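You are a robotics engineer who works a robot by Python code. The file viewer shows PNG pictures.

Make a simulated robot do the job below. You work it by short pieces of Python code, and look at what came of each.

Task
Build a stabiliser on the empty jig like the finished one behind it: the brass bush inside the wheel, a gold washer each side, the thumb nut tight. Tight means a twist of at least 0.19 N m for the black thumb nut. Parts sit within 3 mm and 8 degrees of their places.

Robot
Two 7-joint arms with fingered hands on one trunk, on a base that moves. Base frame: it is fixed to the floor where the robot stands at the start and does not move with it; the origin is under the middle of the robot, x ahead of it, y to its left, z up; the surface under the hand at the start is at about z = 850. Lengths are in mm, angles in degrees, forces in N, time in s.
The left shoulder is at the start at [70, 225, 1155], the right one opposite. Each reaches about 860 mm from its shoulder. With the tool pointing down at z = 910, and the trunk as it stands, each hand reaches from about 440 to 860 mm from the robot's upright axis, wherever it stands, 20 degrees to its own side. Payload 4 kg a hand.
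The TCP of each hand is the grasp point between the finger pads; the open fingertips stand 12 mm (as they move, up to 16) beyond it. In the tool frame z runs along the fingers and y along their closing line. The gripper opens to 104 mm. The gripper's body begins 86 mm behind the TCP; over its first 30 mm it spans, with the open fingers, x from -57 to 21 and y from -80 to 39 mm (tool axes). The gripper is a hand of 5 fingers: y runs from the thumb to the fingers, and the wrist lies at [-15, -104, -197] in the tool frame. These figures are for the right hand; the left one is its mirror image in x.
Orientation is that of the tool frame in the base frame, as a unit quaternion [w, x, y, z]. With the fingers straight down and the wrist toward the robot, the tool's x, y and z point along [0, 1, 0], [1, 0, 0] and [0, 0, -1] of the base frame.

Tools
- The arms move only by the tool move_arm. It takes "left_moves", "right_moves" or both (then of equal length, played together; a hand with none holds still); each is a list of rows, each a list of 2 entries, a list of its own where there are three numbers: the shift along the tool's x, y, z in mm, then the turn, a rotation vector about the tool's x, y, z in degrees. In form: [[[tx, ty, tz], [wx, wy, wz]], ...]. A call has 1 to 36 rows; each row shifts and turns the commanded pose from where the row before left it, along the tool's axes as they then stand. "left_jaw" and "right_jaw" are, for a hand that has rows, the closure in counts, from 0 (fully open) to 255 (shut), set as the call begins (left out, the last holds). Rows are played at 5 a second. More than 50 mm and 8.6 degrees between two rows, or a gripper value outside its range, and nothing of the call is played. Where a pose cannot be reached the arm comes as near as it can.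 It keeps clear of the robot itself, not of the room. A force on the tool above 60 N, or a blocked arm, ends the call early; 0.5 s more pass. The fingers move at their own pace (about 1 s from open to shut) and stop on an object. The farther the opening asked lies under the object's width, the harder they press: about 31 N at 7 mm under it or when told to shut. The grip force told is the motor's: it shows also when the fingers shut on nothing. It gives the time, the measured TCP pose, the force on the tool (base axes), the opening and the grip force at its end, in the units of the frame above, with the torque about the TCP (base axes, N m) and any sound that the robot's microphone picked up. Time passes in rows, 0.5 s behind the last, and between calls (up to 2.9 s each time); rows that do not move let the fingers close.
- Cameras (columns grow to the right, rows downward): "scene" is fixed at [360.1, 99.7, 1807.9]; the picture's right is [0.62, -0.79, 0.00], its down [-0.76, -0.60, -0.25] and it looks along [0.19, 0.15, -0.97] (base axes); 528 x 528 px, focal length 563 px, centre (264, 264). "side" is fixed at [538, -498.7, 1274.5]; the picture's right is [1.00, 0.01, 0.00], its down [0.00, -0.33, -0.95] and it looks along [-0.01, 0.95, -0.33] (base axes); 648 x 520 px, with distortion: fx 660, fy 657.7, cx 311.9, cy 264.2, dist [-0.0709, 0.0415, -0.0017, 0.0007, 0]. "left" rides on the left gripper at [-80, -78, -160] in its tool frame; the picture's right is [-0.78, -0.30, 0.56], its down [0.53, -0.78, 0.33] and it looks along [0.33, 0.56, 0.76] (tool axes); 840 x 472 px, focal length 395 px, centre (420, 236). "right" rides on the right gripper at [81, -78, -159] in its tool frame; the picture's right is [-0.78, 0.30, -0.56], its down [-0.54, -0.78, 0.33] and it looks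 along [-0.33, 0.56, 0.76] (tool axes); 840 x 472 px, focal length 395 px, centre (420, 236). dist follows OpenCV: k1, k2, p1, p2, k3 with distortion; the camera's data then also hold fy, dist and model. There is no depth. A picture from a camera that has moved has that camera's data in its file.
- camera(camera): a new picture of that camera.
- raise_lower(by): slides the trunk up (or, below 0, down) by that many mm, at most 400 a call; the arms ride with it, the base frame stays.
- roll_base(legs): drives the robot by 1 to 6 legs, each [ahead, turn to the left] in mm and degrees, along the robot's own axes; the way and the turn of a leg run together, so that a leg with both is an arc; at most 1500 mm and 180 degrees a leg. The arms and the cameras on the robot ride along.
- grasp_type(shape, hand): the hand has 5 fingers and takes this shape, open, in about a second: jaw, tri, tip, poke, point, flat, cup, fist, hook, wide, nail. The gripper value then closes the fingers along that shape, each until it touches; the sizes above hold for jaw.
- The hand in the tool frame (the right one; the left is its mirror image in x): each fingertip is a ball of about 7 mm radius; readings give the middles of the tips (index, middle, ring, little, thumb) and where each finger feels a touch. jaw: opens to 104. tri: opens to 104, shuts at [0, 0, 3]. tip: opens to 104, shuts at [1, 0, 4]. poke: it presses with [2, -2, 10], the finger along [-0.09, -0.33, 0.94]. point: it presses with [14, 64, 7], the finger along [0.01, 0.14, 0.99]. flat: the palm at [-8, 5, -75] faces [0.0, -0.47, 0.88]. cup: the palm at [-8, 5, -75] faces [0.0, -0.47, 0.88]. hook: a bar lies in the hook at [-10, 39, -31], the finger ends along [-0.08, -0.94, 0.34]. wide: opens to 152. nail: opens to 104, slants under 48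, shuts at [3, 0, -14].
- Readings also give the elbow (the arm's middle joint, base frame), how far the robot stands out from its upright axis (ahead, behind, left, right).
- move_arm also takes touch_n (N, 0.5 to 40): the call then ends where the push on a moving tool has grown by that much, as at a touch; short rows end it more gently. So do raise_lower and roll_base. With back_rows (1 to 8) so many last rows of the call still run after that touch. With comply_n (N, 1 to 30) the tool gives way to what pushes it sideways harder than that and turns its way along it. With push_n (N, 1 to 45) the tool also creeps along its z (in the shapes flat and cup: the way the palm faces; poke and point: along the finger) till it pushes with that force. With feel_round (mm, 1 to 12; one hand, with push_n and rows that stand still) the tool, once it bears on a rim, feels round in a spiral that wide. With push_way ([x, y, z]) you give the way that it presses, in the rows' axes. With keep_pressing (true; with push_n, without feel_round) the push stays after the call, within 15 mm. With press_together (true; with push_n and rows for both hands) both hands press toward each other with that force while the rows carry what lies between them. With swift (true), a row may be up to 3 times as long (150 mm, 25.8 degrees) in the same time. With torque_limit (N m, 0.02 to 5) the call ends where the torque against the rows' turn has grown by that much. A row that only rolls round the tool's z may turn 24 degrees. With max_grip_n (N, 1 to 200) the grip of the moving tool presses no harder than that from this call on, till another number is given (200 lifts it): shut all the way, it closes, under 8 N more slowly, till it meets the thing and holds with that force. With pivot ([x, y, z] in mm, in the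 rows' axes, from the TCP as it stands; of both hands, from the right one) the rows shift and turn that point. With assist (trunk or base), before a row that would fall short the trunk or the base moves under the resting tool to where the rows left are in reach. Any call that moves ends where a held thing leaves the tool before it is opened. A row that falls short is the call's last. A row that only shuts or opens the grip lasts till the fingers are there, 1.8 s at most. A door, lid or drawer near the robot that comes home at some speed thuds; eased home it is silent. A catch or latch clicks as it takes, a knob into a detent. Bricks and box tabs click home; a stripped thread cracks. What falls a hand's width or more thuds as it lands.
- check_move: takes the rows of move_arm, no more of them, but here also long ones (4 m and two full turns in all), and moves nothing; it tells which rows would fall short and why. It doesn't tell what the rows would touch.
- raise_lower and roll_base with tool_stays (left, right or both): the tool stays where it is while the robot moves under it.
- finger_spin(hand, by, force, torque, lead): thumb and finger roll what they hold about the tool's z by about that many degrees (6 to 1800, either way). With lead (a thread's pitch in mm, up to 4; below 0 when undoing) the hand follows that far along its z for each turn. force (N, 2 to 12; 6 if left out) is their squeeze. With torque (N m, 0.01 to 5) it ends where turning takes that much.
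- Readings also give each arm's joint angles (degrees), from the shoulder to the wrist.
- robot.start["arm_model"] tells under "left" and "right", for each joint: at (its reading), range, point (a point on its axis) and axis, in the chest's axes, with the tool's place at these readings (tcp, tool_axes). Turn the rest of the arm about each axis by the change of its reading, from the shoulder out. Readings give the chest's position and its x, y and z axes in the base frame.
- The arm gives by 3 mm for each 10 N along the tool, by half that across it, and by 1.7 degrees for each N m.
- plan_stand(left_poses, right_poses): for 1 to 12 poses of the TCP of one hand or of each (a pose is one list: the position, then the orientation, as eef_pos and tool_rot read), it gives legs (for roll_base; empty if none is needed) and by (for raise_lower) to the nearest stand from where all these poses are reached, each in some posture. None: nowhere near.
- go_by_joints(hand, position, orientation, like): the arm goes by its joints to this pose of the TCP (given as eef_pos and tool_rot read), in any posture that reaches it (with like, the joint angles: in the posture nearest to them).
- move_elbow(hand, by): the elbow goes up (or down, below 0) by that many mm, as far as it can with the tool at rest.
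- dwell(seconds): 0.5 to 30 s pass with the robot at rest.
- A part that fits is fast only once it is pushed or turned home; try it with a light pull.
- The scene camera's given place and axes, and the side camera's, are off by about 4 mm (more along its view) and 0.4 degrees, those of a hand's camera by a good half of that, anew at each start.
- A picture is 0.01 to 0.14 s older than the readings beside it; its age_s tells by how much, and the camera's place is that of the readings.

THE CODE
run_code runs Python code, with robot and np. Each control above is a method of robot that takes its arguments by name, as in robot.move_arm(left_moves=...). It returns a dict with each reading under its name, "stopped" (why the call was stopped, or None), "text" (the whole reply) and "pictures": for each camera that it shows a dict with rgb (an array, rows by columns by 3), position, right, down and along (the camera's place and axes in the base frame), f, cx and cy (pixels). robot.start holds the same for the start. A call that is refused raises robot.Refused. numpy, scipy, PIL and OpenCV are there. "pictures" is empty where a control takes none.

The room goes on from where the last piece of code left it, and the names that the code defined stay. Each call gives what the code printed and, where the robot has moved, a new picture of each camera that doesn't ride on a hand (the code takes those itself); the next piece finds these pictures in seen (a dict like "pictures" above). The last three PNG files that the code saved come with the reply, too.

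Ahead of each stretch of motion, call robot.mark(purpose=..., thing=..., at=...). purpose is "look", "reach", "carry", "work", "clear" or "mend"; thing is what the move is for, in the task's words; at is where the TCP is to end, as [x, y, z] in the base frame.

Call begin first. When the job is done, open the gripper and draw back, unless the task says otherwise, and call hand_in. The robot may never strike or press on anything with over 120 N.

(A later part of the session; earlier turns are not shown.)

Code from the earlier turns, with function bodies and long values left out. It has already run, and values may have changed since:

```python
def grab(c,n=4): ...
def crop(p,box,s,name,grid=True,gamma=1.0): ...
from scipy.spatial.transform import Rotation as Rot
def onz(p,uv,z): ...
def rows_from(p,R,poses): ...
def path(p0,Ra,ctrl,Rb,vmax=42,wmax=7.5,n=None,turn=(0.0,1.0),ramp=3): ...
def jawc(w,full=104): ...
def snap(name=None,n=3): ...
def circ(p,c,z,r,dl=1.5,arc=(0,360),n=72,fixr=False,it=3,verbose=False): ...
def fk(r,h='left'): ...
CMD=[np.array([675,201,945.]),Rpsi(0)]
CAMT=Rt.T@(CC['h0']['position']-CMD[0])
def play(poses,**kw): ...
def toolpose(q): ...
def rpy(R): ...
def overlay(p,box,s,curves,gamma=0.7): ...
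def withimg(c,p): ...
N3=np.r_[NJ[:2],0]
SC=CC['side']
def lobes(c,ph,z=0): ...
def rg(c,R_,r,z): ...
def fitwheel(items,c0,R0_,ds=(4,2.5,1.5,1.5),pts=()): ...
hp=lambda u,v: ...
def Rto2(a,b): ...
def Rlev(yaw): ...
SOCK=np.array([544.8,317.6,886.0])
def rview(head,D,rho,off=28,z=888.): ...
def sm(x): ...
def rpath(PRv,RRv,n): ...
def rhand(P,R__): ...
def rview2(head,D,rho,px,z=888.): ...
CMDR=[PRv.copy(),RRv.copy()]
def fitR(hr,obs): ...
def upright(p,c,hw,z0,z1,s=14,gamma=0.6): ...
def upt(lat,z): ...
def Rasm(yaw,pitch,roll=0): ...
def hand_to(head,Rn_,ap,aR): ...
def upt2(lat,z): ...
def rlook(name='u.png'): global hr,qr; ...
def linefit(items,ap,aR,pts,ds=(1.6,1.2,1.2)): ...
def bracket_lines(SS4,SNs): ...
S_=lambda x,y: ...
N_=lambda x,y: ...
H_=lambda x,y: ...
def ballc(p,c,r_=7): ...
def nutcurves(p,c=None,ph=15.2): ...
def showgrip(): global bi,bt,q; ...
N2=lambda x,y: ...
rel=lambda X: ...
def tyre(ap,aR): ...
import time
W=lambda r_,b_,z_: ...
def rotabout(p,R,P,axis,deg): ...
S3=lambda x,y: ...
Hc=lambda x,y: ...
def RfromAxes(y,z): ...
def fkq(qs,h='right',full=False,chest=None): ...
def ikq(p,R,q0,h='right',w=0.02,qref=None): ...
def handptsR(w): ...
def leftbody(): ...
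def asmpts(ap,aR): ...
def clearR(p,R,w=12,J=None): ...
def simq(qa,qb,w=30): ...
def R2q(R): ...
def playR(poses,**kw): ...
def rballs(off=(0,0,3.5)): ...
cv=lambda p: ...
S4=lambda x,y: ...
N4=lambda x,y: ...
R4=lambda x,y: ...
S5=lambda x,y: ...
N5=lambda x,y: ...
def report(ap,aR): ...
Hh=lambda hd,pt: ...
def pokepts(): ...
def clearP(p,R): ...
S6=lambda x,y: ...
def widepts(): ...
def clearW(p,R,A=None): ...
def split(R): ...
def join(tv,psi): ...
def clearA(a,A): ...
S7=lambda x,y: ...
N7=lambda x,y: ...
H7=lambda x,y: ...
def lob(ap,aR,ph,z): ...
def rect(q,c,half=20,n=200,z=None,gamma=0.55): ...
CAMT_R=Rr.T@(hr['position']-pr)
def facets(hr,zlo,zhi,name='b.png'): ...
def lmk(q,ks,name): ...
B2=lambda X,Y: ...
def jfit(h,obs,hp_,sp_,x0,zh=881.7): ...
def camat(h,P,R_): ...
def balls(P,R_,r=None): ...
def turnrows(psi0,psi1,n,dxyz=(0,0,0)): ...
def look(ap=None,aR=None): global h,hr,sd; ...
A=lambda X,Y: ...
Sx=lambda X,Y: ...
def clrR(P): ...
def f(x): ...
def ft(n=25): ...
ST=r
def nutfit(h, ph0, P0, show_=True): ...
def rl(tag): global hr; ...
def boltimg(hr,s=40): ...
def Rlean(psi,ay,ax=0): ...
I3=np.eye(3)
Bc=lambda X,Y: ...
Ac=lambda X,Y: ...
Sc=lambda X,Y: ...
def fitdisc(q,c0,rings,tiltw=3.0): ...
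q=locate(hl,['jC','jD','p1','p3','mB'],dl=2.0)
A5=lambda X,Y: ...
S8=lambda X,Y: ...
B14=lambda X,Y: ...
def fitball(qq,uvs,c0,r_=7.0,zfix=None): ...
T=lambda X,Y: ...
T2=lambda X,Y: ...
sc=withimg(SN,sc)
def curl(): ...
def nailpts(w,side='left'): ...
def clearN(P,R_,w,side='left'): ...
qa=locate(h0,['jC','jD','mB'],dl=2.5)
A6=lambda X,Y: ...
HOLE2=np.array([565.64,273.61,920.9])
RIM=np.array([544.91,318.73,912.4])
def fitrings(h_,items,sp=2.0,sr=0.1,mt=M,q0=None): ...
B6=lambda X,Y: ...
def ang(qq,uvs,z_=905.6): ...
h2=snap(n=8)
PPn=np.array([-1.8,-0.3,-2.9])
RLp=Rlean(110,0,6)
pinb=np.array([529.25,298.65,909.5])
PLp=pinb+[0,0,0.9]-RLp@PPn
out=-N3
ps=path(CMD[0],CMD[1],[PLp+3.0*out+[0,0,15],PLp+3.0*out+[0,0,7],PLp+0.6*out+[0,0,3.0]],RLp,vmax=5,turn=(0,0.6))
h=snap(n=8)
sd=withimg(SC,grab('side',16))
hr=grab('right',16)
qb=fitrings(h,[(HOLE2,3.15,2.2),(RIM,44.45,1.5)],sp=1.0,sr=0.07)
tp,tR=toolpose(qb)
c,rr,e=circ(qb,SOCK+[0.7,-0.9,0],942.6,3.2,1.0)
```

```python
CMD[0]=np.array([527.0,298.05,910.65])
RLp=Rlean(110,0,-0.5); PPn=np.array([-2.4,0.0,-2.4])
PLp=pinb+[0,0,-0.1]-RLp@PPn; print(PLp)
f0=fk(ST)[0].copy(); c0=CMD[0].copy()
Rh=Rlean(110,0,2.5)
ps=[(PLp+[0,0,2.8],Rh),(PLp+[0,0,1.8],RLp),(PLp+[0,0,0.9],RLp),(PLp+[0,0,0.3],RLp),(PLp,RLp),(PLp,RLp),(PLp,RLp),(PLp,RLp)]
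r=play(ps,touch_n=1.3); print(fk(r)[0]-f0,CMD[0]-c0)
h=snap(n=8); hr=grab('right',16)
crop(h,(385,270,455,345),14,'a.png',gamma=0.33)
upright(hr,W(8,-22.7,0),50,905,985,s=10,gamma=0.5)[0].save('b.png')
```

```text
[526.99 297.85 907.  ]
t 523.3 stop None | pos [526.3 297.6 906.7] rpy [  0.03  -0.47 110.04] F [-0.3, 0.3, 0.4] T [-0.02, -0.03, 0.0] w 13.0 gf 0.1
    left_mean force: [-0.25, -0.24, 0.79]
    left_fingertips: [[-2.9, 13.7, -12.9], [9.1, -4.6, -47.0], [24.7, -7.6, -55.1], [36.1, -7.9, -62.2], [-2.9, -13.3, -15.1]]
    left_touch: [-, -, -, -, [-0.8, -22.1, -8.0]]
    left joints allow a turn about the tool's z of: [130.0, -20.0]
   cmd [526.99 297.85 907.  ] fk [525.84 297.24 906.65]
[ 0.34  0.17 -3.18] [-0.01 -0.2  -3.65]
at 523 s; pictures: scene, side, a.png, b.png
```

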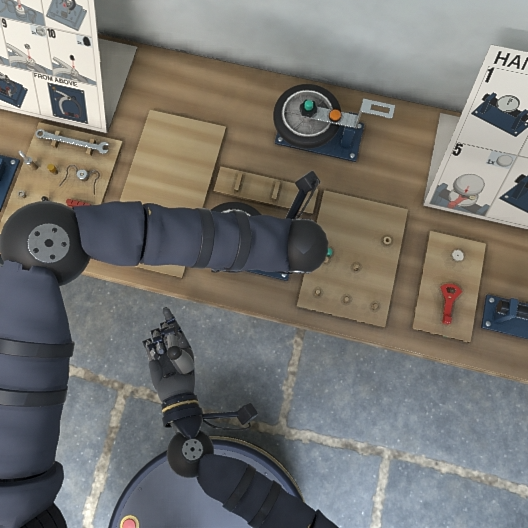

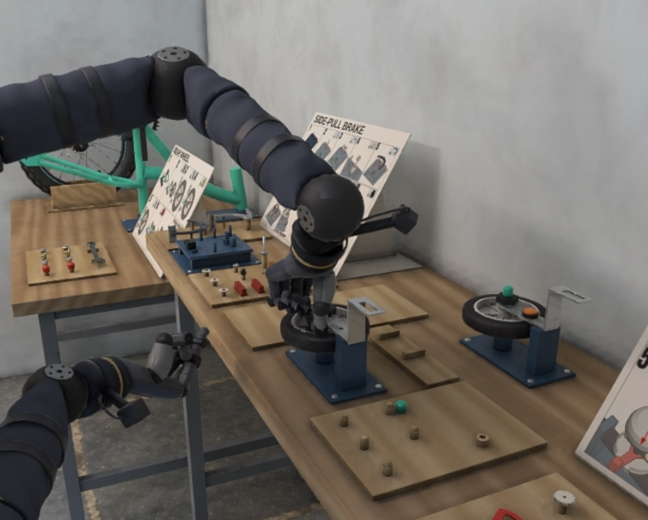

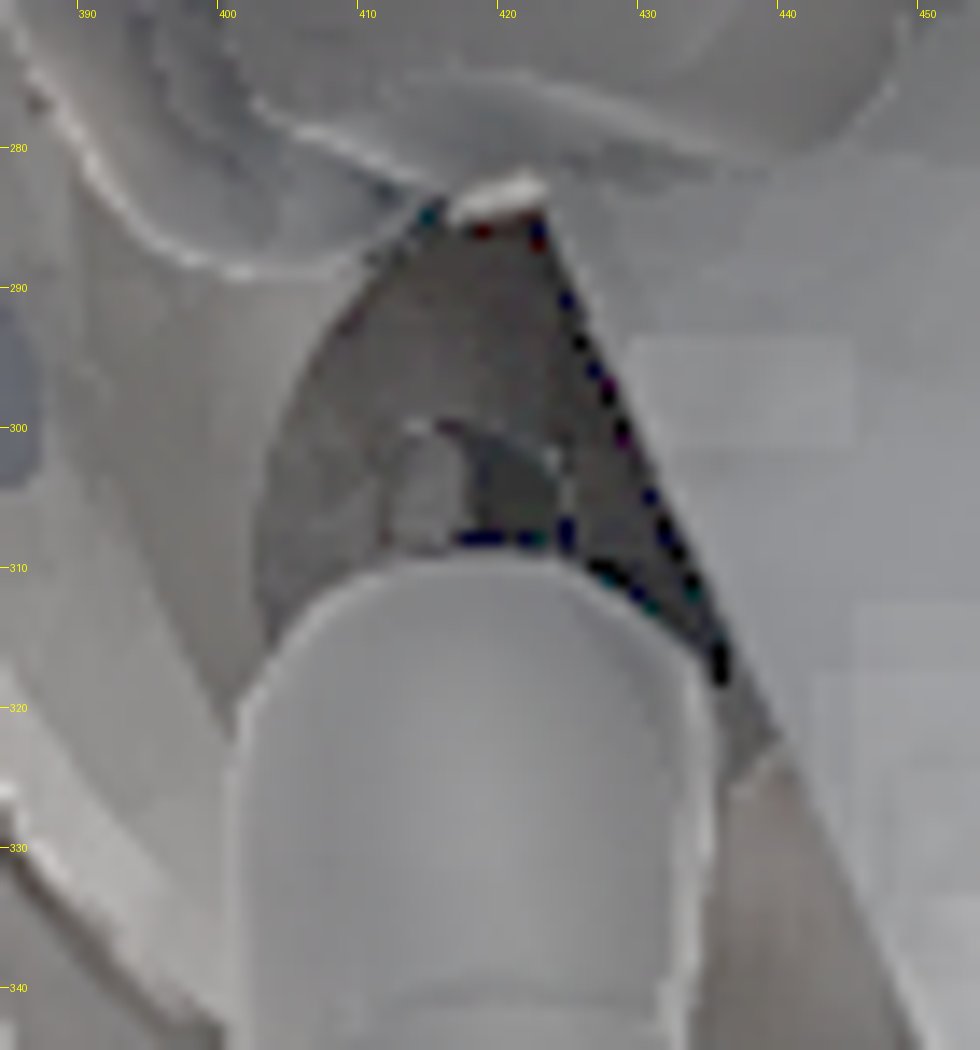

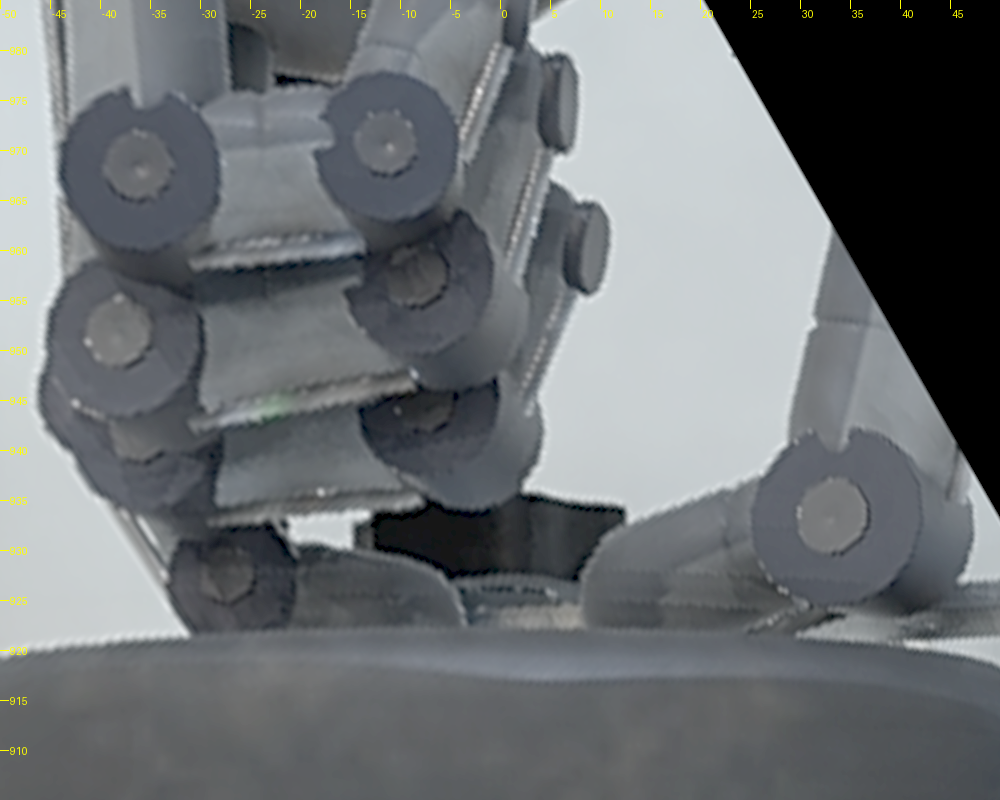

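```python
r=play([(CMD[0],CMD[1])]*6,left_jaw=255,max_grip_n=4.5)
h=snap(n=8); hr=grab('right',16); sd=withimg(SC,grab('side',16))
crop(h,(385,270,455,345),14,'a.png',gamma=0.33)
upright(hr,W(8,-22.7,0),50,905,985,s=10,gamma=0.5)[0].save('b.png')
crop(sd,(285,290,355,345),14,'c.png',gamma=0.5)
```

```text
t 525.1 stop None | pos [526.2 297.6 906.7] rpy [  0.03  -0.47 110.04] F [-1.0, -1.1, 1.6] T [-0.03, 0.02, 0.03] w 1.3 gf 3.3
    left_mean force: [-0.28, 0.0, 0.6]
    left_fingertips: [[-4.0, 4.7, -14.4], [8.7, -3.9, -53.0], [24.8, -5.9, -61.1], [35.9, -8.5, -66.5], [-2.6, -10.7, -15.0]]
    left_touch: [[-2.9, 1.5, -11.1], -, -, -, [-1.6, -5.1, -10.3]]
    left joints allow a turn about the tool's z of: [130.0, -20.0]
   cmd [526.99 297.85 907.  ] fk [525.84 297.24 906.65]
at 525 s; pictures: scene, side, a.png, b.png, c.png
```

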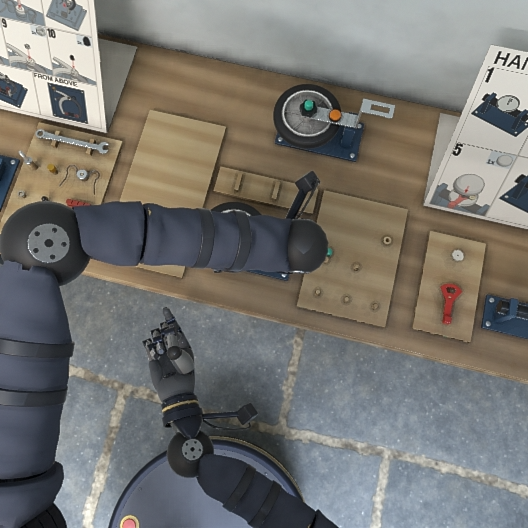

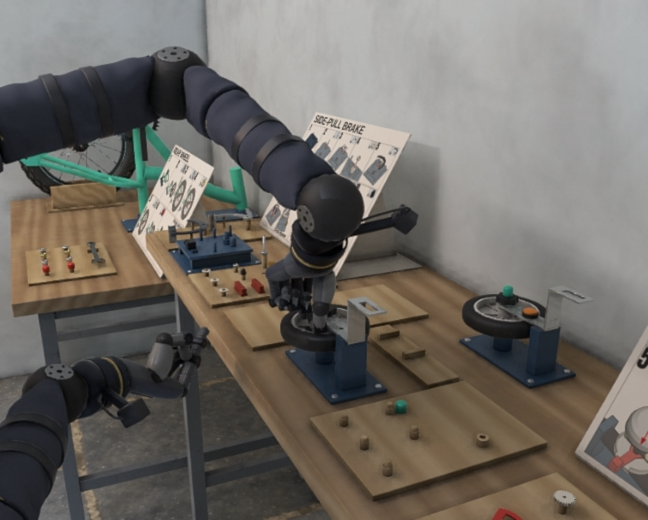

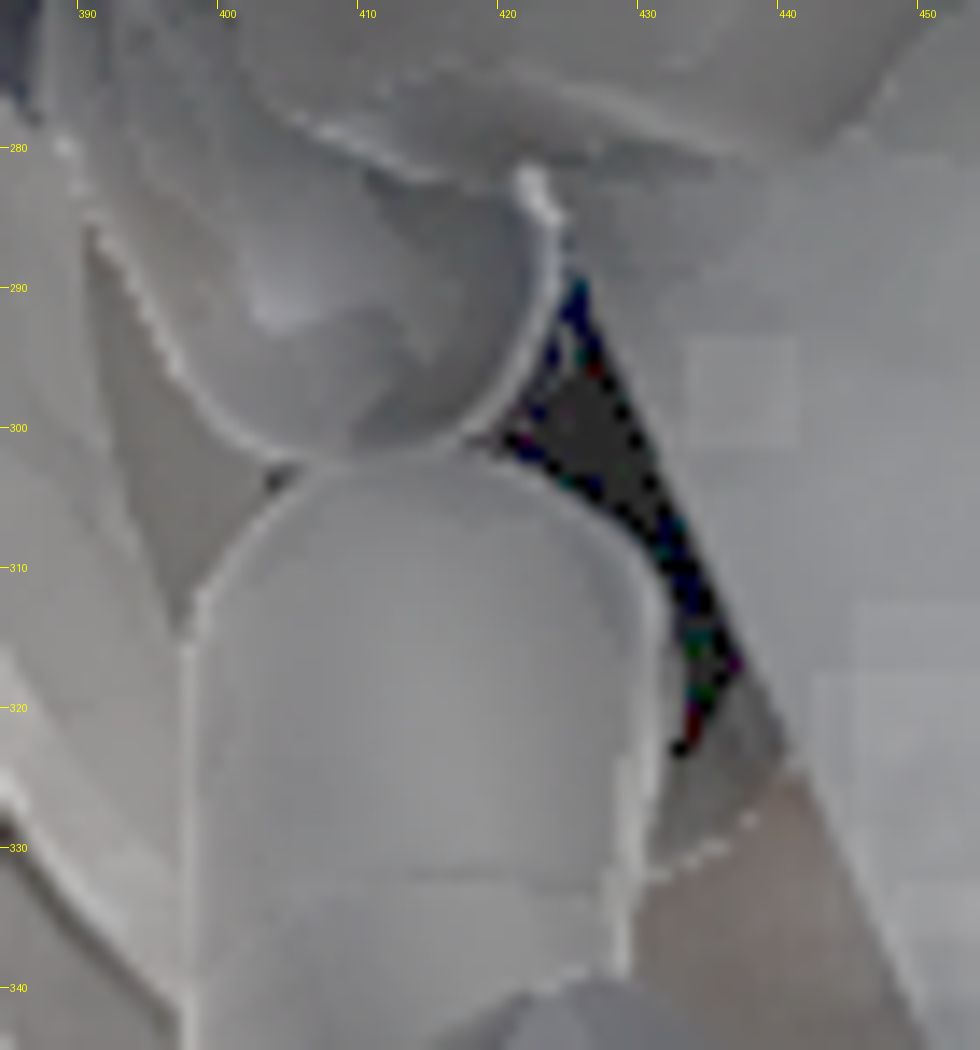

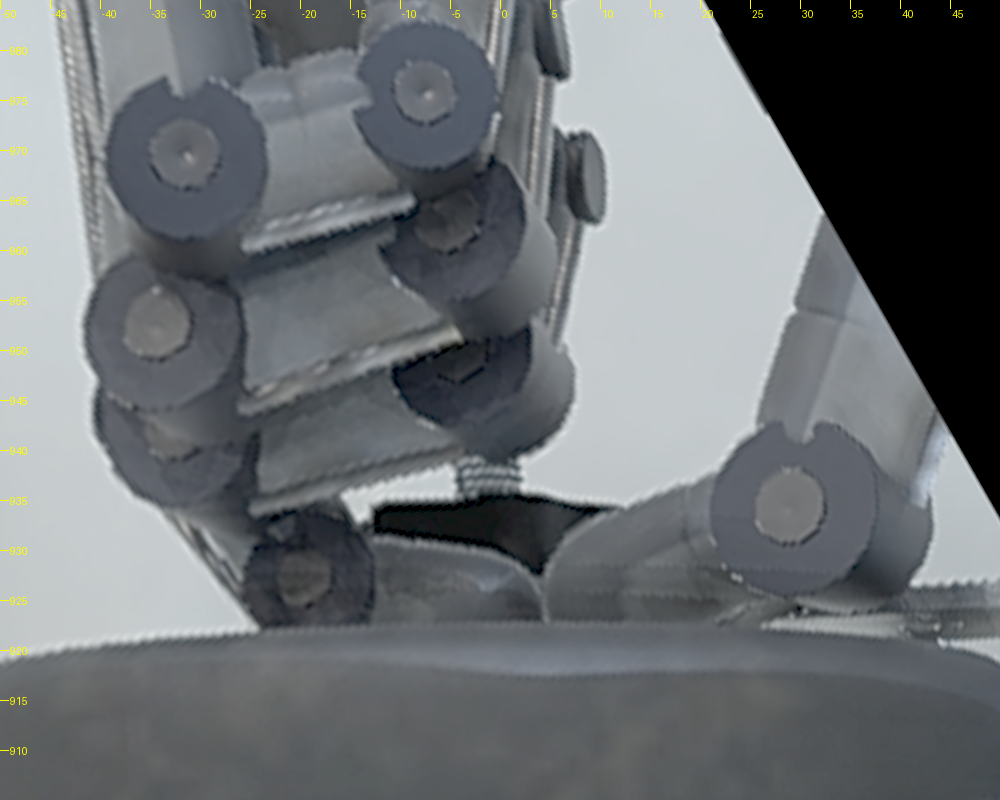

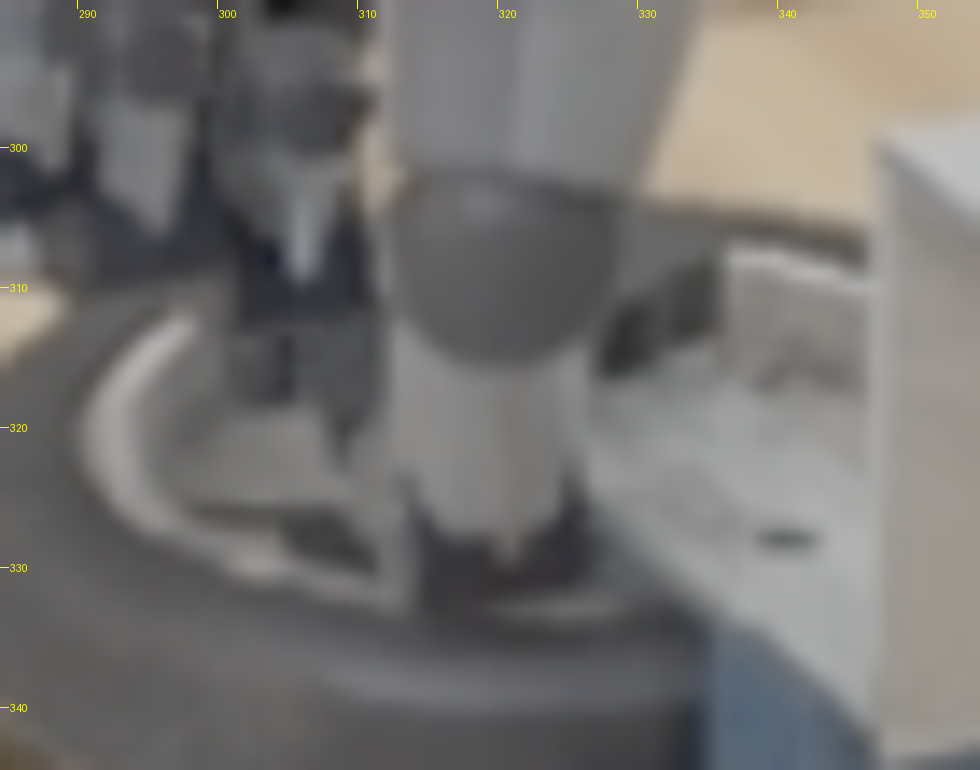

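```python
P0=CMD[0].copy(); out=-N3
ps=[(P0+o_*out+[0,0,dz],CMD[1]) for o_,dz in ((0,1.2),(0.8,3.2),(2.4,6),(4,9.5),(5.2,13.5),(6,17.5),(6.5,20))]
r=play(ps+[ps[-1]])
h=snap(n=8); hr=grab('right',16); sd=withimg(SC,grab('side',16))
crop(h,(375,260,465,355),11,'a.png',gamma=0.33)
upright(hr,W(10,-28,0),35,910,965,s=16,gamma=0.5)[0].save('b.png')
crop(sd,(285,290,355,345),14,'c.png',gamma=0.5)
```

```text
t 526.9 stop None | pos [521.  294.  926.2] rpy [  0.03  -0.47 110.04] F [0.0, -0.1, 0.2] T [0.01, 0.03, 0.0] w 0.2 gf 4.2
    left_fingertips: [[-5.2, 5.0, -13.8], [9.4, -2.5, -54.1], [25.4, -4.9, -61.1], [36.7, -6.4, -67.2], [-2.4, -10.4, -14.6]]
    left_touch: [[-2.1, 0.1, -7.3], -, -, -, [-2.2, -5.1, -8.6]]
    left joints allow a turn about the tool's z of: [320.0, -30.0]
   cmd [521.08 295.14 927.  ] fk [519.77 295.2  925.88]
at 527 s; pictures: scene, side, a.png, b.png, c.png
```

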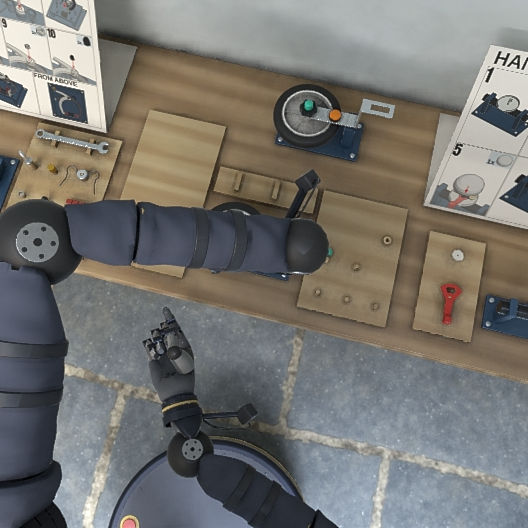

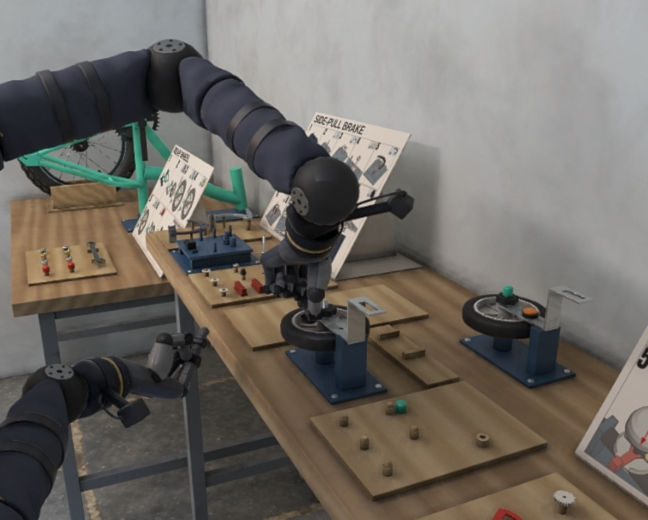

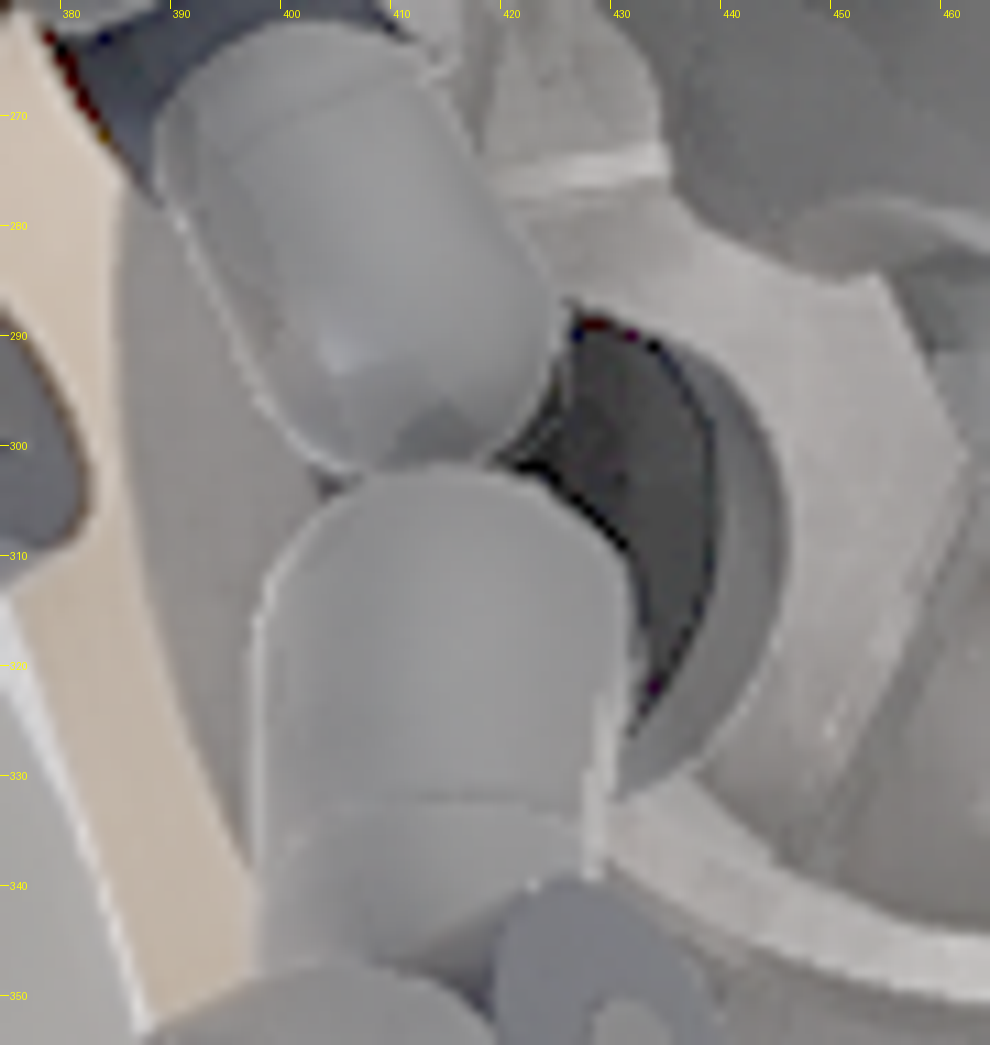

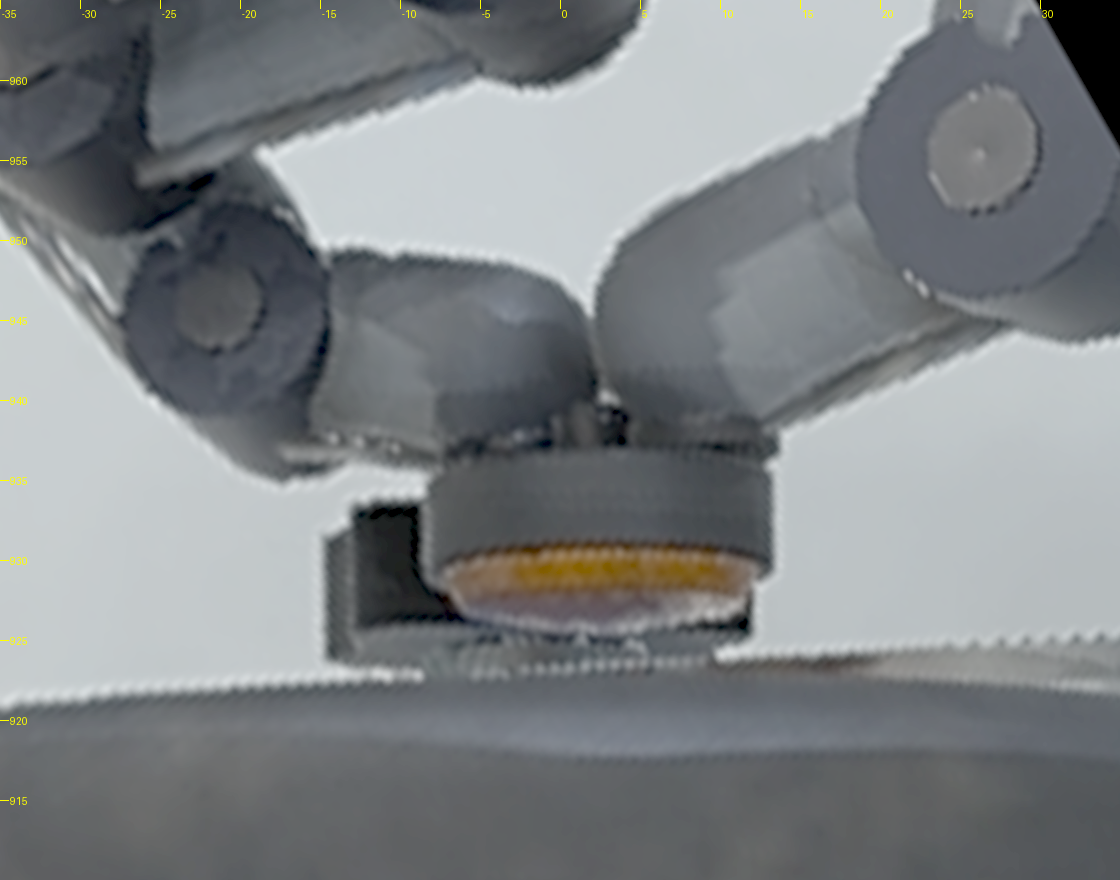

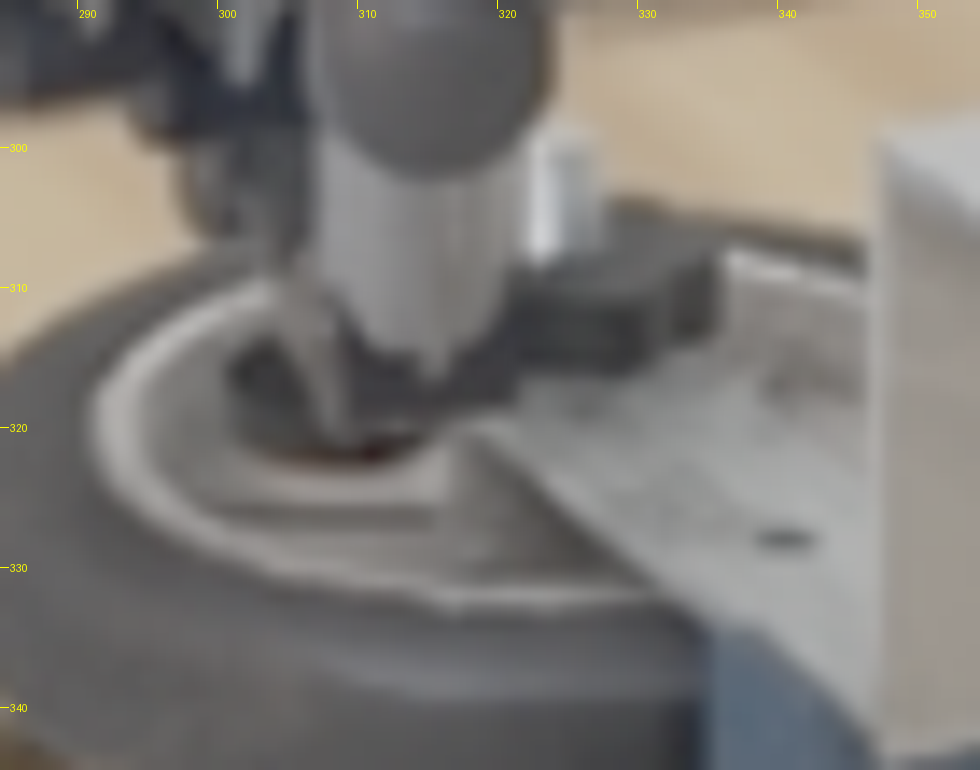

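```python
DL=np.array([-2.3,-2.4,-2.7])   # reflector's back centre in the left tool frame
PWr=np.array([2.4,-0.5,-3.0])
def frameL(al,be,ro):
    n=np.array([np.cos(np.radians(al))*np.cos(np.radians(be)),np.sin(np.radians(al))*np.cos(np.radians(be)),np.sin(np.radians(be))])
    x=np.array([0,0,-1.])-n*(n@[0,0,-1.]); x/=np.linalg.norm(x); y=np.cross(n,x)
    return np.stack([x,y,n],1)@Rot.from_euler('z',ro,degrees=True).as_matrix()
Ry180=np.diag([-1.,1,-1])
def hposes(Pd,al,be,ro,cr):
    RL=frameL(al,be,ro); PL_=Pd-RL@DL
    RR=RL@Rot.from_euler('z',cr,degrees=True).as_matrix()@Ry180; PR_=Pd+RL[:,2]*4.7-RR@PWr
    return PL_,RL,PR_,RR
print(np.round(frameL(-90,0,0),2),np.round(frameL(-90,0,45),2))
qLn=np.array(ST['left_joint angles']); qRn=np.array(ST['right_joint angles'])
qLs=np.array(robot.start['arm_model']['left']['at']); qRs=np.array(robot.start['arm_model']['right']['at'])
rngs=np.array(robot.start['arm_model']['right']['range'])
RRh=Rlean(15,0); PRh=np.array([714.9,112.4,869.5])-RRh@PWr
qRh,e=ikq(PRh,RRh,qRs,'right'); print('holder',np.round(qRh),e)
def ikbest(P,R_,seeds,h_,qref):
    best=None
    for s0 in seeds:
        x,e=ikq(P,R_,np.array(s0,float),h_,qref=qref)
        if e<0.5:
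            c=np.linalg.norm(x-qref)
            if best is None or c<best[0]: best=(c,x)
    return best
import itertools
res=[]
t0=time.time()
for Pd,al,be,ro in itertools.product([np.array([620,130,1010.])],(-105,-85,-65),(-20,0,20),(-60,-30,0,30,60)):
    PL_,RL,_,_=hposes(Pd,al,be,ro,0)
    bl_=ikbest(PL_,RL,[[50,40,-80,80,60,-30,90]],'left',0.5*(qLn+qLs))
    if bl_ is None: continue
    for cr in (-90,-60,60,90):
        _,_,PR_,RR=hposes(Pd,al,be,ro,cr)
        br=ikbest(PR_,RR,[[50,20,-80,80,-60,30,-100]],'right',0.5*(qRn+qRh))
        if br is None: continue
        mg=min((bl_[1]-rngs[:,0]).min(),(rngs[:,1]-bl_[1]).min(),(br[1]-rngs[:,0]).min(),(rngs[:,1]-br[1]).min())
        lowL=min((PL_+nailpts(0)[0]@RL.T)[:,2]-nailpts(0)[1]); lowR=min((PR_+nailpts(20,'right')[0]@RR.T)[:,2]-nailpts(20)[1])
        cost=np.linalg.norm(bl_[1]-qLn)+np.linalg.norm(bl_[1]-qLs)+np.linalg.norm(br[1]-qRn)+np.linalg.norm(br[1]-qRh)
        res.append((round(cost),al,be,ro,cr,round(mg),round(lowL),round(lowR),np.round(bl_[1]).tolist(),np.round(br[1]).tolist()))
print(time.time()-t0)
for x in sorted(res)[:25]: print(x)
```

```text
[[ 0.  1.  0.]
 [ 0.  0. -1.]
 [-1.  0.  0.]] [[ 0.71  0.71  0.  ]
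 [ 0.    0.   -1.  ]
 [-0.71  0.71  0.  ]]
holder [  79.  -14.  -86.   28. -122.   52. -144.] 0.028526971540145496
84.25159192085266
(387, -105, -20, -60, 60, 35, 971, 884, [70.0, 40.0, -56.0, 75.0, 99.0, -78.0, 85.0], [46.0, 13.0, -69.0, 82.0, -78.0, -28.0, -137.0])
(403, -85, 0, -60, 60, 33, 942, 950, [55.0, 48.0, -50.0, 90.0, 103.0, -53.0, 102.0], [53.0, 18.0, -64.0, 80.0, -77.0, 8.0, -139.0])
(404, -105, -20, -60, 90, 32, 971, 837, [70.0, 40.0, -56.0, 75.0, 99.0, -78.0, 85.0], [51.0, 9.0, -80.0, 67.0, -103.0, -50.0, -130.0])
(412, -85, -20, -60, 60, 39, 971, 884, [67.0, 46.0, -58.0, 92.0, 87.0, -67.0, 114.0], [67.0, 16.0, -96.0, 71.0, -104.0, -35.0, -82.0])
(418, -105, 0, -60, 90, 11, 942, 901, [60.0, 38.0, -47.0, 68.0, 112.0, -76.0, 77.0], [51.0, 17.0, -73.0, 83.0, -84.0, -27.0, -161.0])
(420, -105, -20, -30, 60, 32, 965, 837, [59.0, 43.0, -47.0, 81.0, 101.0, -62.0, 57.0], [51.0, 9.0, -80.0, 67.0, -103.0, -50.0, -130.0])
(423, -85, -20, -60, 90, 31, 971, 837, [67.0, 46.0, -58.0, 92.0, 87.0, -67.0, 114.0], [63.0, 8.0, -97.0, 54.0, -111.0, -58.0, -97.0])
(426, -85, 0, -60, 90, 40, 942, 901, [55.0, 48.0, -50.0, 90.0, 103.0, -53.0, 102.0], [72.0, 17.0, -101.0, 68.0, -111.0, -39.0, -104.0])
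(438, -105, 0, -30, 60, 11, 936, 901, [47.0, 37.0, -34.0, 75.0, 112.0, -63.0, 50.0], [51.0, 17.0, -73.0, 83.0, -84.0, -27.0, -161.0])
(440, -85, -20, -30, 60, 31, 965, 837, [59.0, 51.0, -55.0, 99.0, 80.0, -46.0, 93.0], [63.0, 8.0, -97.0, 54.0, -111.0, -58.0, -97.0])
(445, -85, 20, -60, 90, 40, 910, 954, [39.0, 41.0, -34.0, 85.0, 116.0, -51.0, 87.0], [84.0, 20.0, -107.0, 77.0, -108.0, -21.0, -109.0])
(449, -85, 0, -30, 60, 40, 936, 901, [43.0, 48.0, -42.0, 95.0, 97.0, -34.0, 78.0], [72.0, 17.0, -101.0, 68.0, -111.0, -39.0, -104.0])
(450, -105, 0, -30, 90, 26, 936, 870, [47.0, 37.0, -34.0, 75.0, 112.0, -63.0, 50.0], [60.0, 15.0, -87.0, 68.0, -113.0, -46.0, -146.0])
(451, -85, 20, -60, 60, 43, 910, 973, [39.0, 41.0, -34.0, 85.0, 116.0, -51.0, 87.0], [62.0, 20.0, -67.0, 85.0, -120.0, 25.0, -99.0])
(452, -85, -20, -30, -60, 37, 965, 933, [59.0, 51.0, -55.0, 99.0, 80.0, -46.0, 93.0], [70.0, 14.0, -74.0, 57.0, -42.0, 55.0, -79.0])
(452, -85, -20, 0, -60, 42, 972, 910, [47.0, 50.0, -47.0, 98.0, 89.0, -28.0, 53.0], [64.0, 19.0, -73.0, 73.0, -52.0, 30.0, -96.0])
(453, -105, -20, -30, -60, 46, 965, 933, [59.0, 43.0, -47.0, 81.0, 101.0, -62.0, 57.0], [77.0, 23.0, -92.0, 81.0, -40.0, 17.0, -64.0])
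(454, -105, -20, -30, 90, 24, 965, 808, [59.0, 43.0, -47.0, 81.0, 101.0, -62.0, 57.0], [57.0, 1.0, -91.0, 45.0, -113.0, -73.0, -135.0])
(461, -105, -20, -60, -60, 37, 971, 927, [70.0, 40.0, -56.0, 75.0, 99.0, -78.0, 85.0], [71.0, 18.0, -79.0, 66.0, -34.0, 47.0, -53.0])
(463, -105, 20, -30, 90, 15, 904, 944, [39.0, 28.0, -22.0, 68.0, 121.0, -66.0, 46.0], [64.0, 22.0, -82.0, 81.0, -107.0, -19.0, -157.0])
(469, -65, 20, -60, 60, 11, 910, 973, [36.0, 49.0, -43.0, 103.0, 85.0, -23.0, 125.0], [66.0, 14.0, -64.0, 64.0, -64.0, 40.0, -161.0])
(471, -65, 0, -60, 60, 0, 942, 950, [48.0, 51.0, -47.0, 106.0, 69.0, -45.0, 142.0], [54.0, 8.0, -48.0, 58.0, -55.0, 45.0, -172.0])
(472, -85, 20, -30, 60, 40, 904, 954, [26.0, 31.0, -18.0, 90.0, 106.0, -40.0, 61.0], [84.0, 20.0, -107.0, 77.0, -108.0, -21.0, -109.0])
(478, -105, -20, -30, -90, 41, 965, 927, [59.0, 43.0, -47.0, 81.0, 101.0, -62.0, 57.0], [71.0, 18.0, -79.0, 66.0, -34.0, 47.0, -53.0])
(479, -85, 0, -30, 90, 29, 936, 870, [43.0, 48.0, -42.0, 95.0, 97.0, -34.0, 78.0], [71.0, 6.0, -107.0, 45.0, -121.0, -65.0, -112.0])
at 527 s; pictures: none, as the robot has not moved
```

```python
Pd=np.array([640,88,1005.])
PLh,RLh,PRg,RRg=hposes(Pd,-90,5,-52,62)
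PRpre=PRg-RRg[:,2]*45
print(PLh,PRg,PRpre)
def benchclr(X,rr):
    # distance over the bench top (front edge along the bench)
    d=(X-np.array([527.36,166.25,0]))@N3+32   # >0 over the bench
    return float((np.hypot(np.minimum(d,0),np.maximum(X[:,2]-870*(d>25)-850*(d<=25),0))-rr).min())
P0=CMD[0].copy(); N=28
psL=path(P0,CMD[1],[P0+[-8,-6,45],P0+[10,-20,130],np.array([610,160,1075.]),PLh],RLh,n=N,turn=(0.12,0.97),ramp=5)
PR0_=CMDR[0].copy()
psR=path(PR0_,CMDR[1],[np.array([395,230,915.]),np.array([490,40,990.]),PRpre+[-30,-45,5],PRpre],RRg,n=N,turn=(0.05,0.95),ramp=5)
print(np.degrees(Rot.from_matrix(CMD[1].T@RLh).magnitude()),np.degrees(Rot.from_matrix(CMDR[1].T@RRg).magnitude()))
xl,xr=qLn.copy(),qRn.copy()
XL,rL_=nailpts(0); XR,rR_=pokepts()
for (pl,Rl_),(pr_,Rr_) in zip(psL,psR):
    xl,e1=ikq(pl,Rl_,xl,'left'); xr,e2=ikq(pr_,Rr_,xr,'right')
    JL=fkq(xl,'left',True)[2]; JR=fkq(xr,'right',True)[2]
    AL=np.r_[pl+XL@Rl_.T,np.linspace(JL[3],JL[5],8)]; aL=np.r_[rL_,[48]*8]; AR_=np.r_[pr_+XR@Rr_.T,np.linspace(JR[3],JR[5],8)]; aR_=np.r_[rR_,[48]*8]
    dd=(np.linalg.norm(AL[:,None]-AR_[None],axis=2)-aL[:,None]-aR_[None]).min()
    print(np.round(pl),min(clearN(pl,Rl_,0).values()),'| R',np.round(pr_),round(benchclr(AR_,aR_)),'hands',round(dd),round(e1,1),round(e2,1),np.round(xl),np.round(xr))
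rowsL=rows_from(CMD[0],CMD[1],psL); rowsR=rows_from(CMDR[0],CMDR[1],psR)
print(robot.check_move(left_moves=rowsL,right_moves=rowsR)['text'])
```

```text
[ 639.67   85.02 1001.94] [ 640.91   86.11 1002.88] [ 640.91   41.28 1006.8 ]
108.0118593724508 99.6035263751119
[521. 295. 929.] 8.8 | R [373. 322. 889.] 32 hands 116 0.0 0.0 [ 107.   35. -122.   91.   92. -104.  161.] [  34.   -7.  -93.   88.  -39.  -42. -106.]
[520. 294. 933.] 12.2 | R [374. 316. 891.] 34 hands 115 0.0 0.0 [ 108.   35. -122.   92.   92. -105.  161.] [  34.   -6.  -93.   89.  -39.  -42. -107.]
[519. 293. 941.] 18.5 | R [377. 306. 894.] 37 hands 114 0.0 0.0 [ 109.   35. -121.   92.   93. -105.  161.] [  35.   -5.  -92.   91.  -38.  -43. -107.]
[518. 292. 951.] 27.9 | R [381. 293. 898.] 41 hands 114 0.0 0.0 [ 110.   35. -121.   92.   94. -106.  160.] [  36.   -2.  -93.   94.  -37.  -43. -109.]
[518. 289. 964.] 37.8 | R [386. 276. 903.] 45 hands 118 0.0 0.0 [ 111.   35. -120.   92.   95. -108.  160.] [  38.    1.  -94.   97.  -37.  -44. -112.]
[519. 286. 979.] 49.4 | R [392. 258. 909.] 50 hands 122 0.0 0.0 [ 113.   37. -119.   94.   95. -106.  158.] [  40.    4.  -95.  100.  -37.  -45. -114.]
[522. 282. 993.] 60.5 | R [399. 239. 915.] 55 hands 130 0.0 0.0 [ 114.   40. -117.   97.   95. -104.  156.] [  43.    7.  -95.  103.  -37.  -45. -117.]
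[ 526.  276. 1006.] 62.4 | R [407. 222. 921.] 60 hands 138 0.0 0.0 [ 116.   43. -115.   98.   95. -101.  154.] [  45.   10.  -96.  106.  -37.  -46. -119.]
[ 531.  270. 1018.] 64.8 | R [414. 204. 927.] 62 hands 147 0.0 0.0 [ 117.   45. -113.   99.   95.  -99.  152.] [  48.   14.  -97.  108.  -37.  -45. -122.]
[ 537.  262. 1028.] 67.6 | R [423. 187. 934.] 65 hands 154 0.0 0.0 [ 117.   47. -111.  100.   95.  -96.  149.] [  50.   17.  -98.  110.  -37.  -45. -124.]
[ 544.  253. 1038.] 70.3 | R [432. 170. 940.] 68 hands 161 0.0 0.0 [ 117.   49. -109.  100.   96.  -92.  147.] [  52.   20.  -98.  112.  -38.  -44. -126.]
[ 551.  243. 1045.] 71.7 | R [441. 153. 946.] 71 hands 163 0.0 0.0 [ 116.   50. -108.  100.   97.  -89.  144.] [  55.   23.  -99.  113.  -39.  -43. -127.]
[ 559.  232. 1051.] 73.8 | R [451. 137. 953.] 72 hands 164 0.0 0.0 [ 116.   52. -106.  100.   97.  -85.  142.] [  57.   26.  -99.  114.  -40.  -41. -129.]
[ 567.  221. 1056.] 76.3 | R [462. 121. 959.] 74 hands 163 0.0 0.0 [ 114.   53. -104.   99.   98.  -80.  140.] [  59.   29. -100.  114.  -42.  -39. -130.]
[ 575.  209. 1058.] 71.7 | R [473. 105. 965.] 71 hands 161 0.0 0.0 [ 113.   53. -103.   99.   99.  -76.  137.] [  61.   32. -100.  114.  -43.  -37. -131.]
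[ 583.  196. 1059.] 67.6 | R [485.  90. 971.] 66 hands 157 0.0 0.0 [ 111.   54. -102.   99.  100.  -71.  135.] [  63.   35. -100.  114.  -46.  -34. -132.]
[ 591.  184. 1058.] 63.3 | R [498.  75. 977.] 64 hands 151 0.0 0.0 [ 108.   55. -101.   98.  101.  -66.  131.] [  65.   37. -100.  113.  -48.  -31. -132.]
[ 598.  171. 1056.] 56.3 | R [511.  62. 983.] 64 hands 144 0.0 0.0 [105.  55. -99.  98. 103. -60. 128.] [  66.   39.  -99.  111.  -52.  -29. -132.]
[ 605.  159. 1052.] 47.9 | R [526.  49. 988.] 67 hands 136 0.0 0.0 [102.  55. -98.  97. 104. -55. 124.] [  67.   40.  -98.  109.  -56.  -25. -131.]
[ 611.  147. 1047.] 32.0 | R [542.  37. 994.] 73 hands 127 0.0 0.0 [ 98.  55. -96.  96. 107. -50. 119.] [  68.   42.  -96.  107.  -61.  -22. -129.]
[ 617.  135. 1041.] 16.9 | R [559.  27. 998.] 82 hands 117 0.0 0.0 [ 94.  54. -94.  94. 110. -45. 113.] [  68.   42.  -94.  104.  -69.  -19. -126.]
[ 623.  124. 1034.] 1.6 | R [ 577.   20. 1003.] 92 hands 106 0.0 0.0 [ 89.  53. -91.  92. 115. -41. 105.] [  68.   42.  -93.  100.  -79.  -17. -119.]
[ 628.  112. 1026.] -1.7 | R [ 597.   17. 1006.] 82 hands 93 0.0 0.0 [ 83.  52. -87.  90. 120. -38.  96.] [  71.   40.  -95.   96.  -89.  -17. -111.]
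[ 632.  102. 1018.] 0.0 | R [ 615.   20. 1008.] 87 hands 78 0.0 0.0 [ 77.  50. -83.  87. 125. -37.  87.] [  74.   38.  -97.   91.  -96.  -18. -106.]
[ 636.   95. 1011.] 0.0 | R [ 628.   27. 1008.] 87 hands 63 0.0 0.0 [ 72.  48. -79.  84. 129. -37.  80.] [  76.   36.  -99.   87.  -99.  -19. -103.]
[ 638.   89. 1006.] 1.6 | R [ 636.   34. 1008.] 84 hands 52 0.0 0.0 [ 71.  47. -77.  83. 130. -37.  77.] [  76.   34.  -99.   85.  -99.  -19. -102.]
[ 639.   86. 1003.] 2.1 | R [ 640.   39. 1007.] 83 hands 44 0.0 0.0 [ 70.  46. -77.  82. 130. -36.  77.] [  76.   33.  -99.   84. -100.  -20. -101.]
[ 640.   85. 1002.] 1.3 | R [ 641.   41. 1007.] 83 hands 42 0.0 0.0 [ 70.  46. -77.  82. 130. -36.  77.] [  76.   32.  -99.   83. -100.  -20. -101.]
every row is in reach
left fingertips at the last pose, as now bent (base frame): [[646.0, 99.0, 1000.0], [631.0, 138.0, 994.0], [617.0, 145.0, 985.0], [607.0, 150.0, 979.0], [635.0, 101.0, 1010.0]]
right fingertips at the last pose, as now bent (base frame): [[642.0, 44.0, 1012.0], [640.0, -7.0, 1005.0], [640.0, -17.0, 989.0], [640.0, -24.0, 978.0], [639.0, 1.0, 1019.0]]
at 527 s; pictures: scene, side
```

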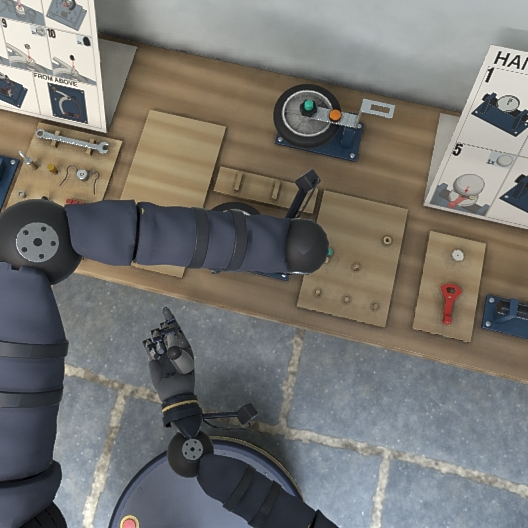

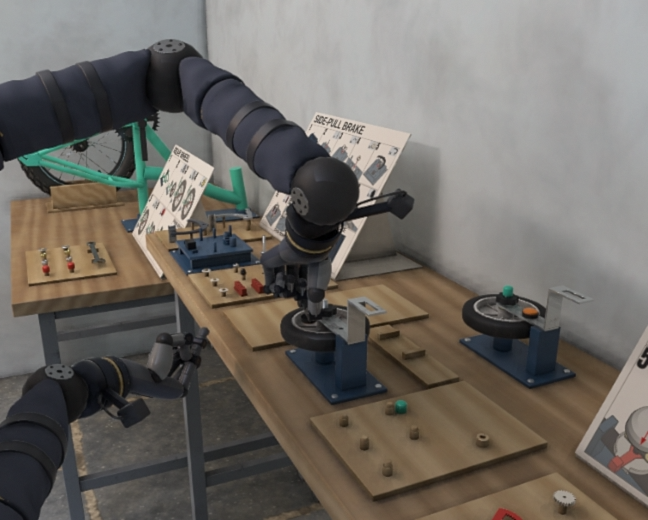

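```python
print(onz(sc,(424,205),850),onz(sc,(492,45),1040))
Pd=np.array([678,100,1012.])
PLh,RLh,PRg,RRg=hposes(Pd,-90,-5,-55,60)
PRpre=PRg-RRg[:,2]*40
psL=path(P0,CMD[1],[P0+[-8,-6,45],P0+[15,-18,128],np.array([640,175,1080.]),PLh],RLh,n=N,turn=(0.12,0.99),ramp=5)
psR=path(PR0_,CMDR[1],[np.array([398,230,915.]),np.array([510,50,995.]),PRpre+[-35,-40,8],PRpre],RRg,n=N,turn=(0.05,0.95),ramp=5)
xl,xr=qLn.copy(),qRn.copy(); out_=[]
for (pl,Rl_),(pr_,Rr_) in zip(psL,psR):
    xl,e1=ikq(pl,Rl_,xl,'left'); xr,e2=ikq(pr_,Rr_,xr,'right')
    JL=fkq(xl,'left',True)[2]; JR=fkq(xr,'right',True)[2]
    AL=np.r_[pl+XL@Rl_.T,np.linspace(JL[3],JL[5],8)]; aL=np.r_[rL_,[48]*8]; AR_=np.r_[pr_+XR@Rr_.T,np.linspace(JR[3],JR[5],8)]; aR_=np.r_[rR_,[48]*8]
    dd=(np.linalg.norm(AL[:,None]-AR_[None],axis=2)-aL[:,None]-aR_[None]).min()
    out_.append((min(clearN(pl,Rl_,0).values()),round(benchclr(AR_,aR_)),round(dd),round(max(e1,e2),1)))
print(out_); print(np.round(xl),np.round(xr),np.round(JL[3]),np.round(JR[3]),np.round(JR[5]))
rowsL=rows_from(CMD[0],CMD[1],psL); rowsR=rows_from(CMDR[0],CMDR[1],psR)
print(robot.check_move(left_moves=rowsL,right_moves=rowsR)['text'])
print('right cam',PRg+RRg@CAMT_R,'left cam',PLh+RLh@CAMT)
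```

```text
[816.58  99.49 850.  ] [1011.97  167.24 1040.  ]
[(8.8, 32, 116, np.float64(0.0)), (12.3, 34, 115, np.float64(0.0)), (18.8, 37, 113, np.float64(0.0)), (28.2, 40, 114, np.float64(0.0)), (38.2, 44, 117, np.float64(0.0)), (50.0, 49, 122, np.float64(0.0)), (59.3, 53, 130, np.float64(0.0)), (60.9, 56, 138, np.float64(0.0)), (63.2, 58, 147, np.float64(0.0)), (66.3, 60, 155, np.float64(0.0)), (70.0, 62, 161, np.float64(0.0)), (72.7, 63, 163, np.float64(0.0)), (75.7, 63, 165, np.float64(0.0)), (79.0, 61, 164, np.float64(0.0)), (78.3, 54, 162, np.float64(0.0)), (75.3, 49, 159, np.float64(0.0)), (72.2, 47, 153, np.float64(0.0)), (66.7, 47, 146, np.float64(0.0)), (59.5, 48, 138, np.float64(0.0)), (51.6, 54, 128, np.float64(0.0)), (40.0, 51, 116, np.float64(0.0)), (28.7, 53, 103, np.float64(0.0)), (22.3, 62, 88, np.float64(0.0)), (18.7, 67, 72, np.float64(0.0)), (19.1, 67, 58, np.float64(0.0)), (18.8, 65, 47, np.float64(0.0)), (18.2, 63, 39, np.float64(0.0)), (18.3, 62, 37, np.float64(0.0))]
[ 79.  41. -82.  72. 123. -46.  83.] [  75.   23. -101.   69. -107.  -28.  -82.] [ 328.  426. 1114.] [ 369. -338. 1076.] [ 576. -136.  965.]
every row is in reach
left fingertips at the last pose, as now bent (base frame): [[684.0, 112.0, 1008.0], [668.0, 152.0, 1010.0], [654.0, 159.0, 1003.0], [644.0, 166.0, 999.0], [673.0, 112.0, 1019.0]]
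right fingertips at the last pose, as now bent (base frame): [[680.0, 61.0, 1012.0], [677.0, 12.0, 997.0], [676.0, 4.0, 980.0], [675.0, -1.0, 967.0], [677.0, 17.0, 1012.0]]
right cam [ 591.1   -67.72 1070.19] left cam [ 699.45  245.51 1135.82]
at 527 s; pictures: scene, side
```

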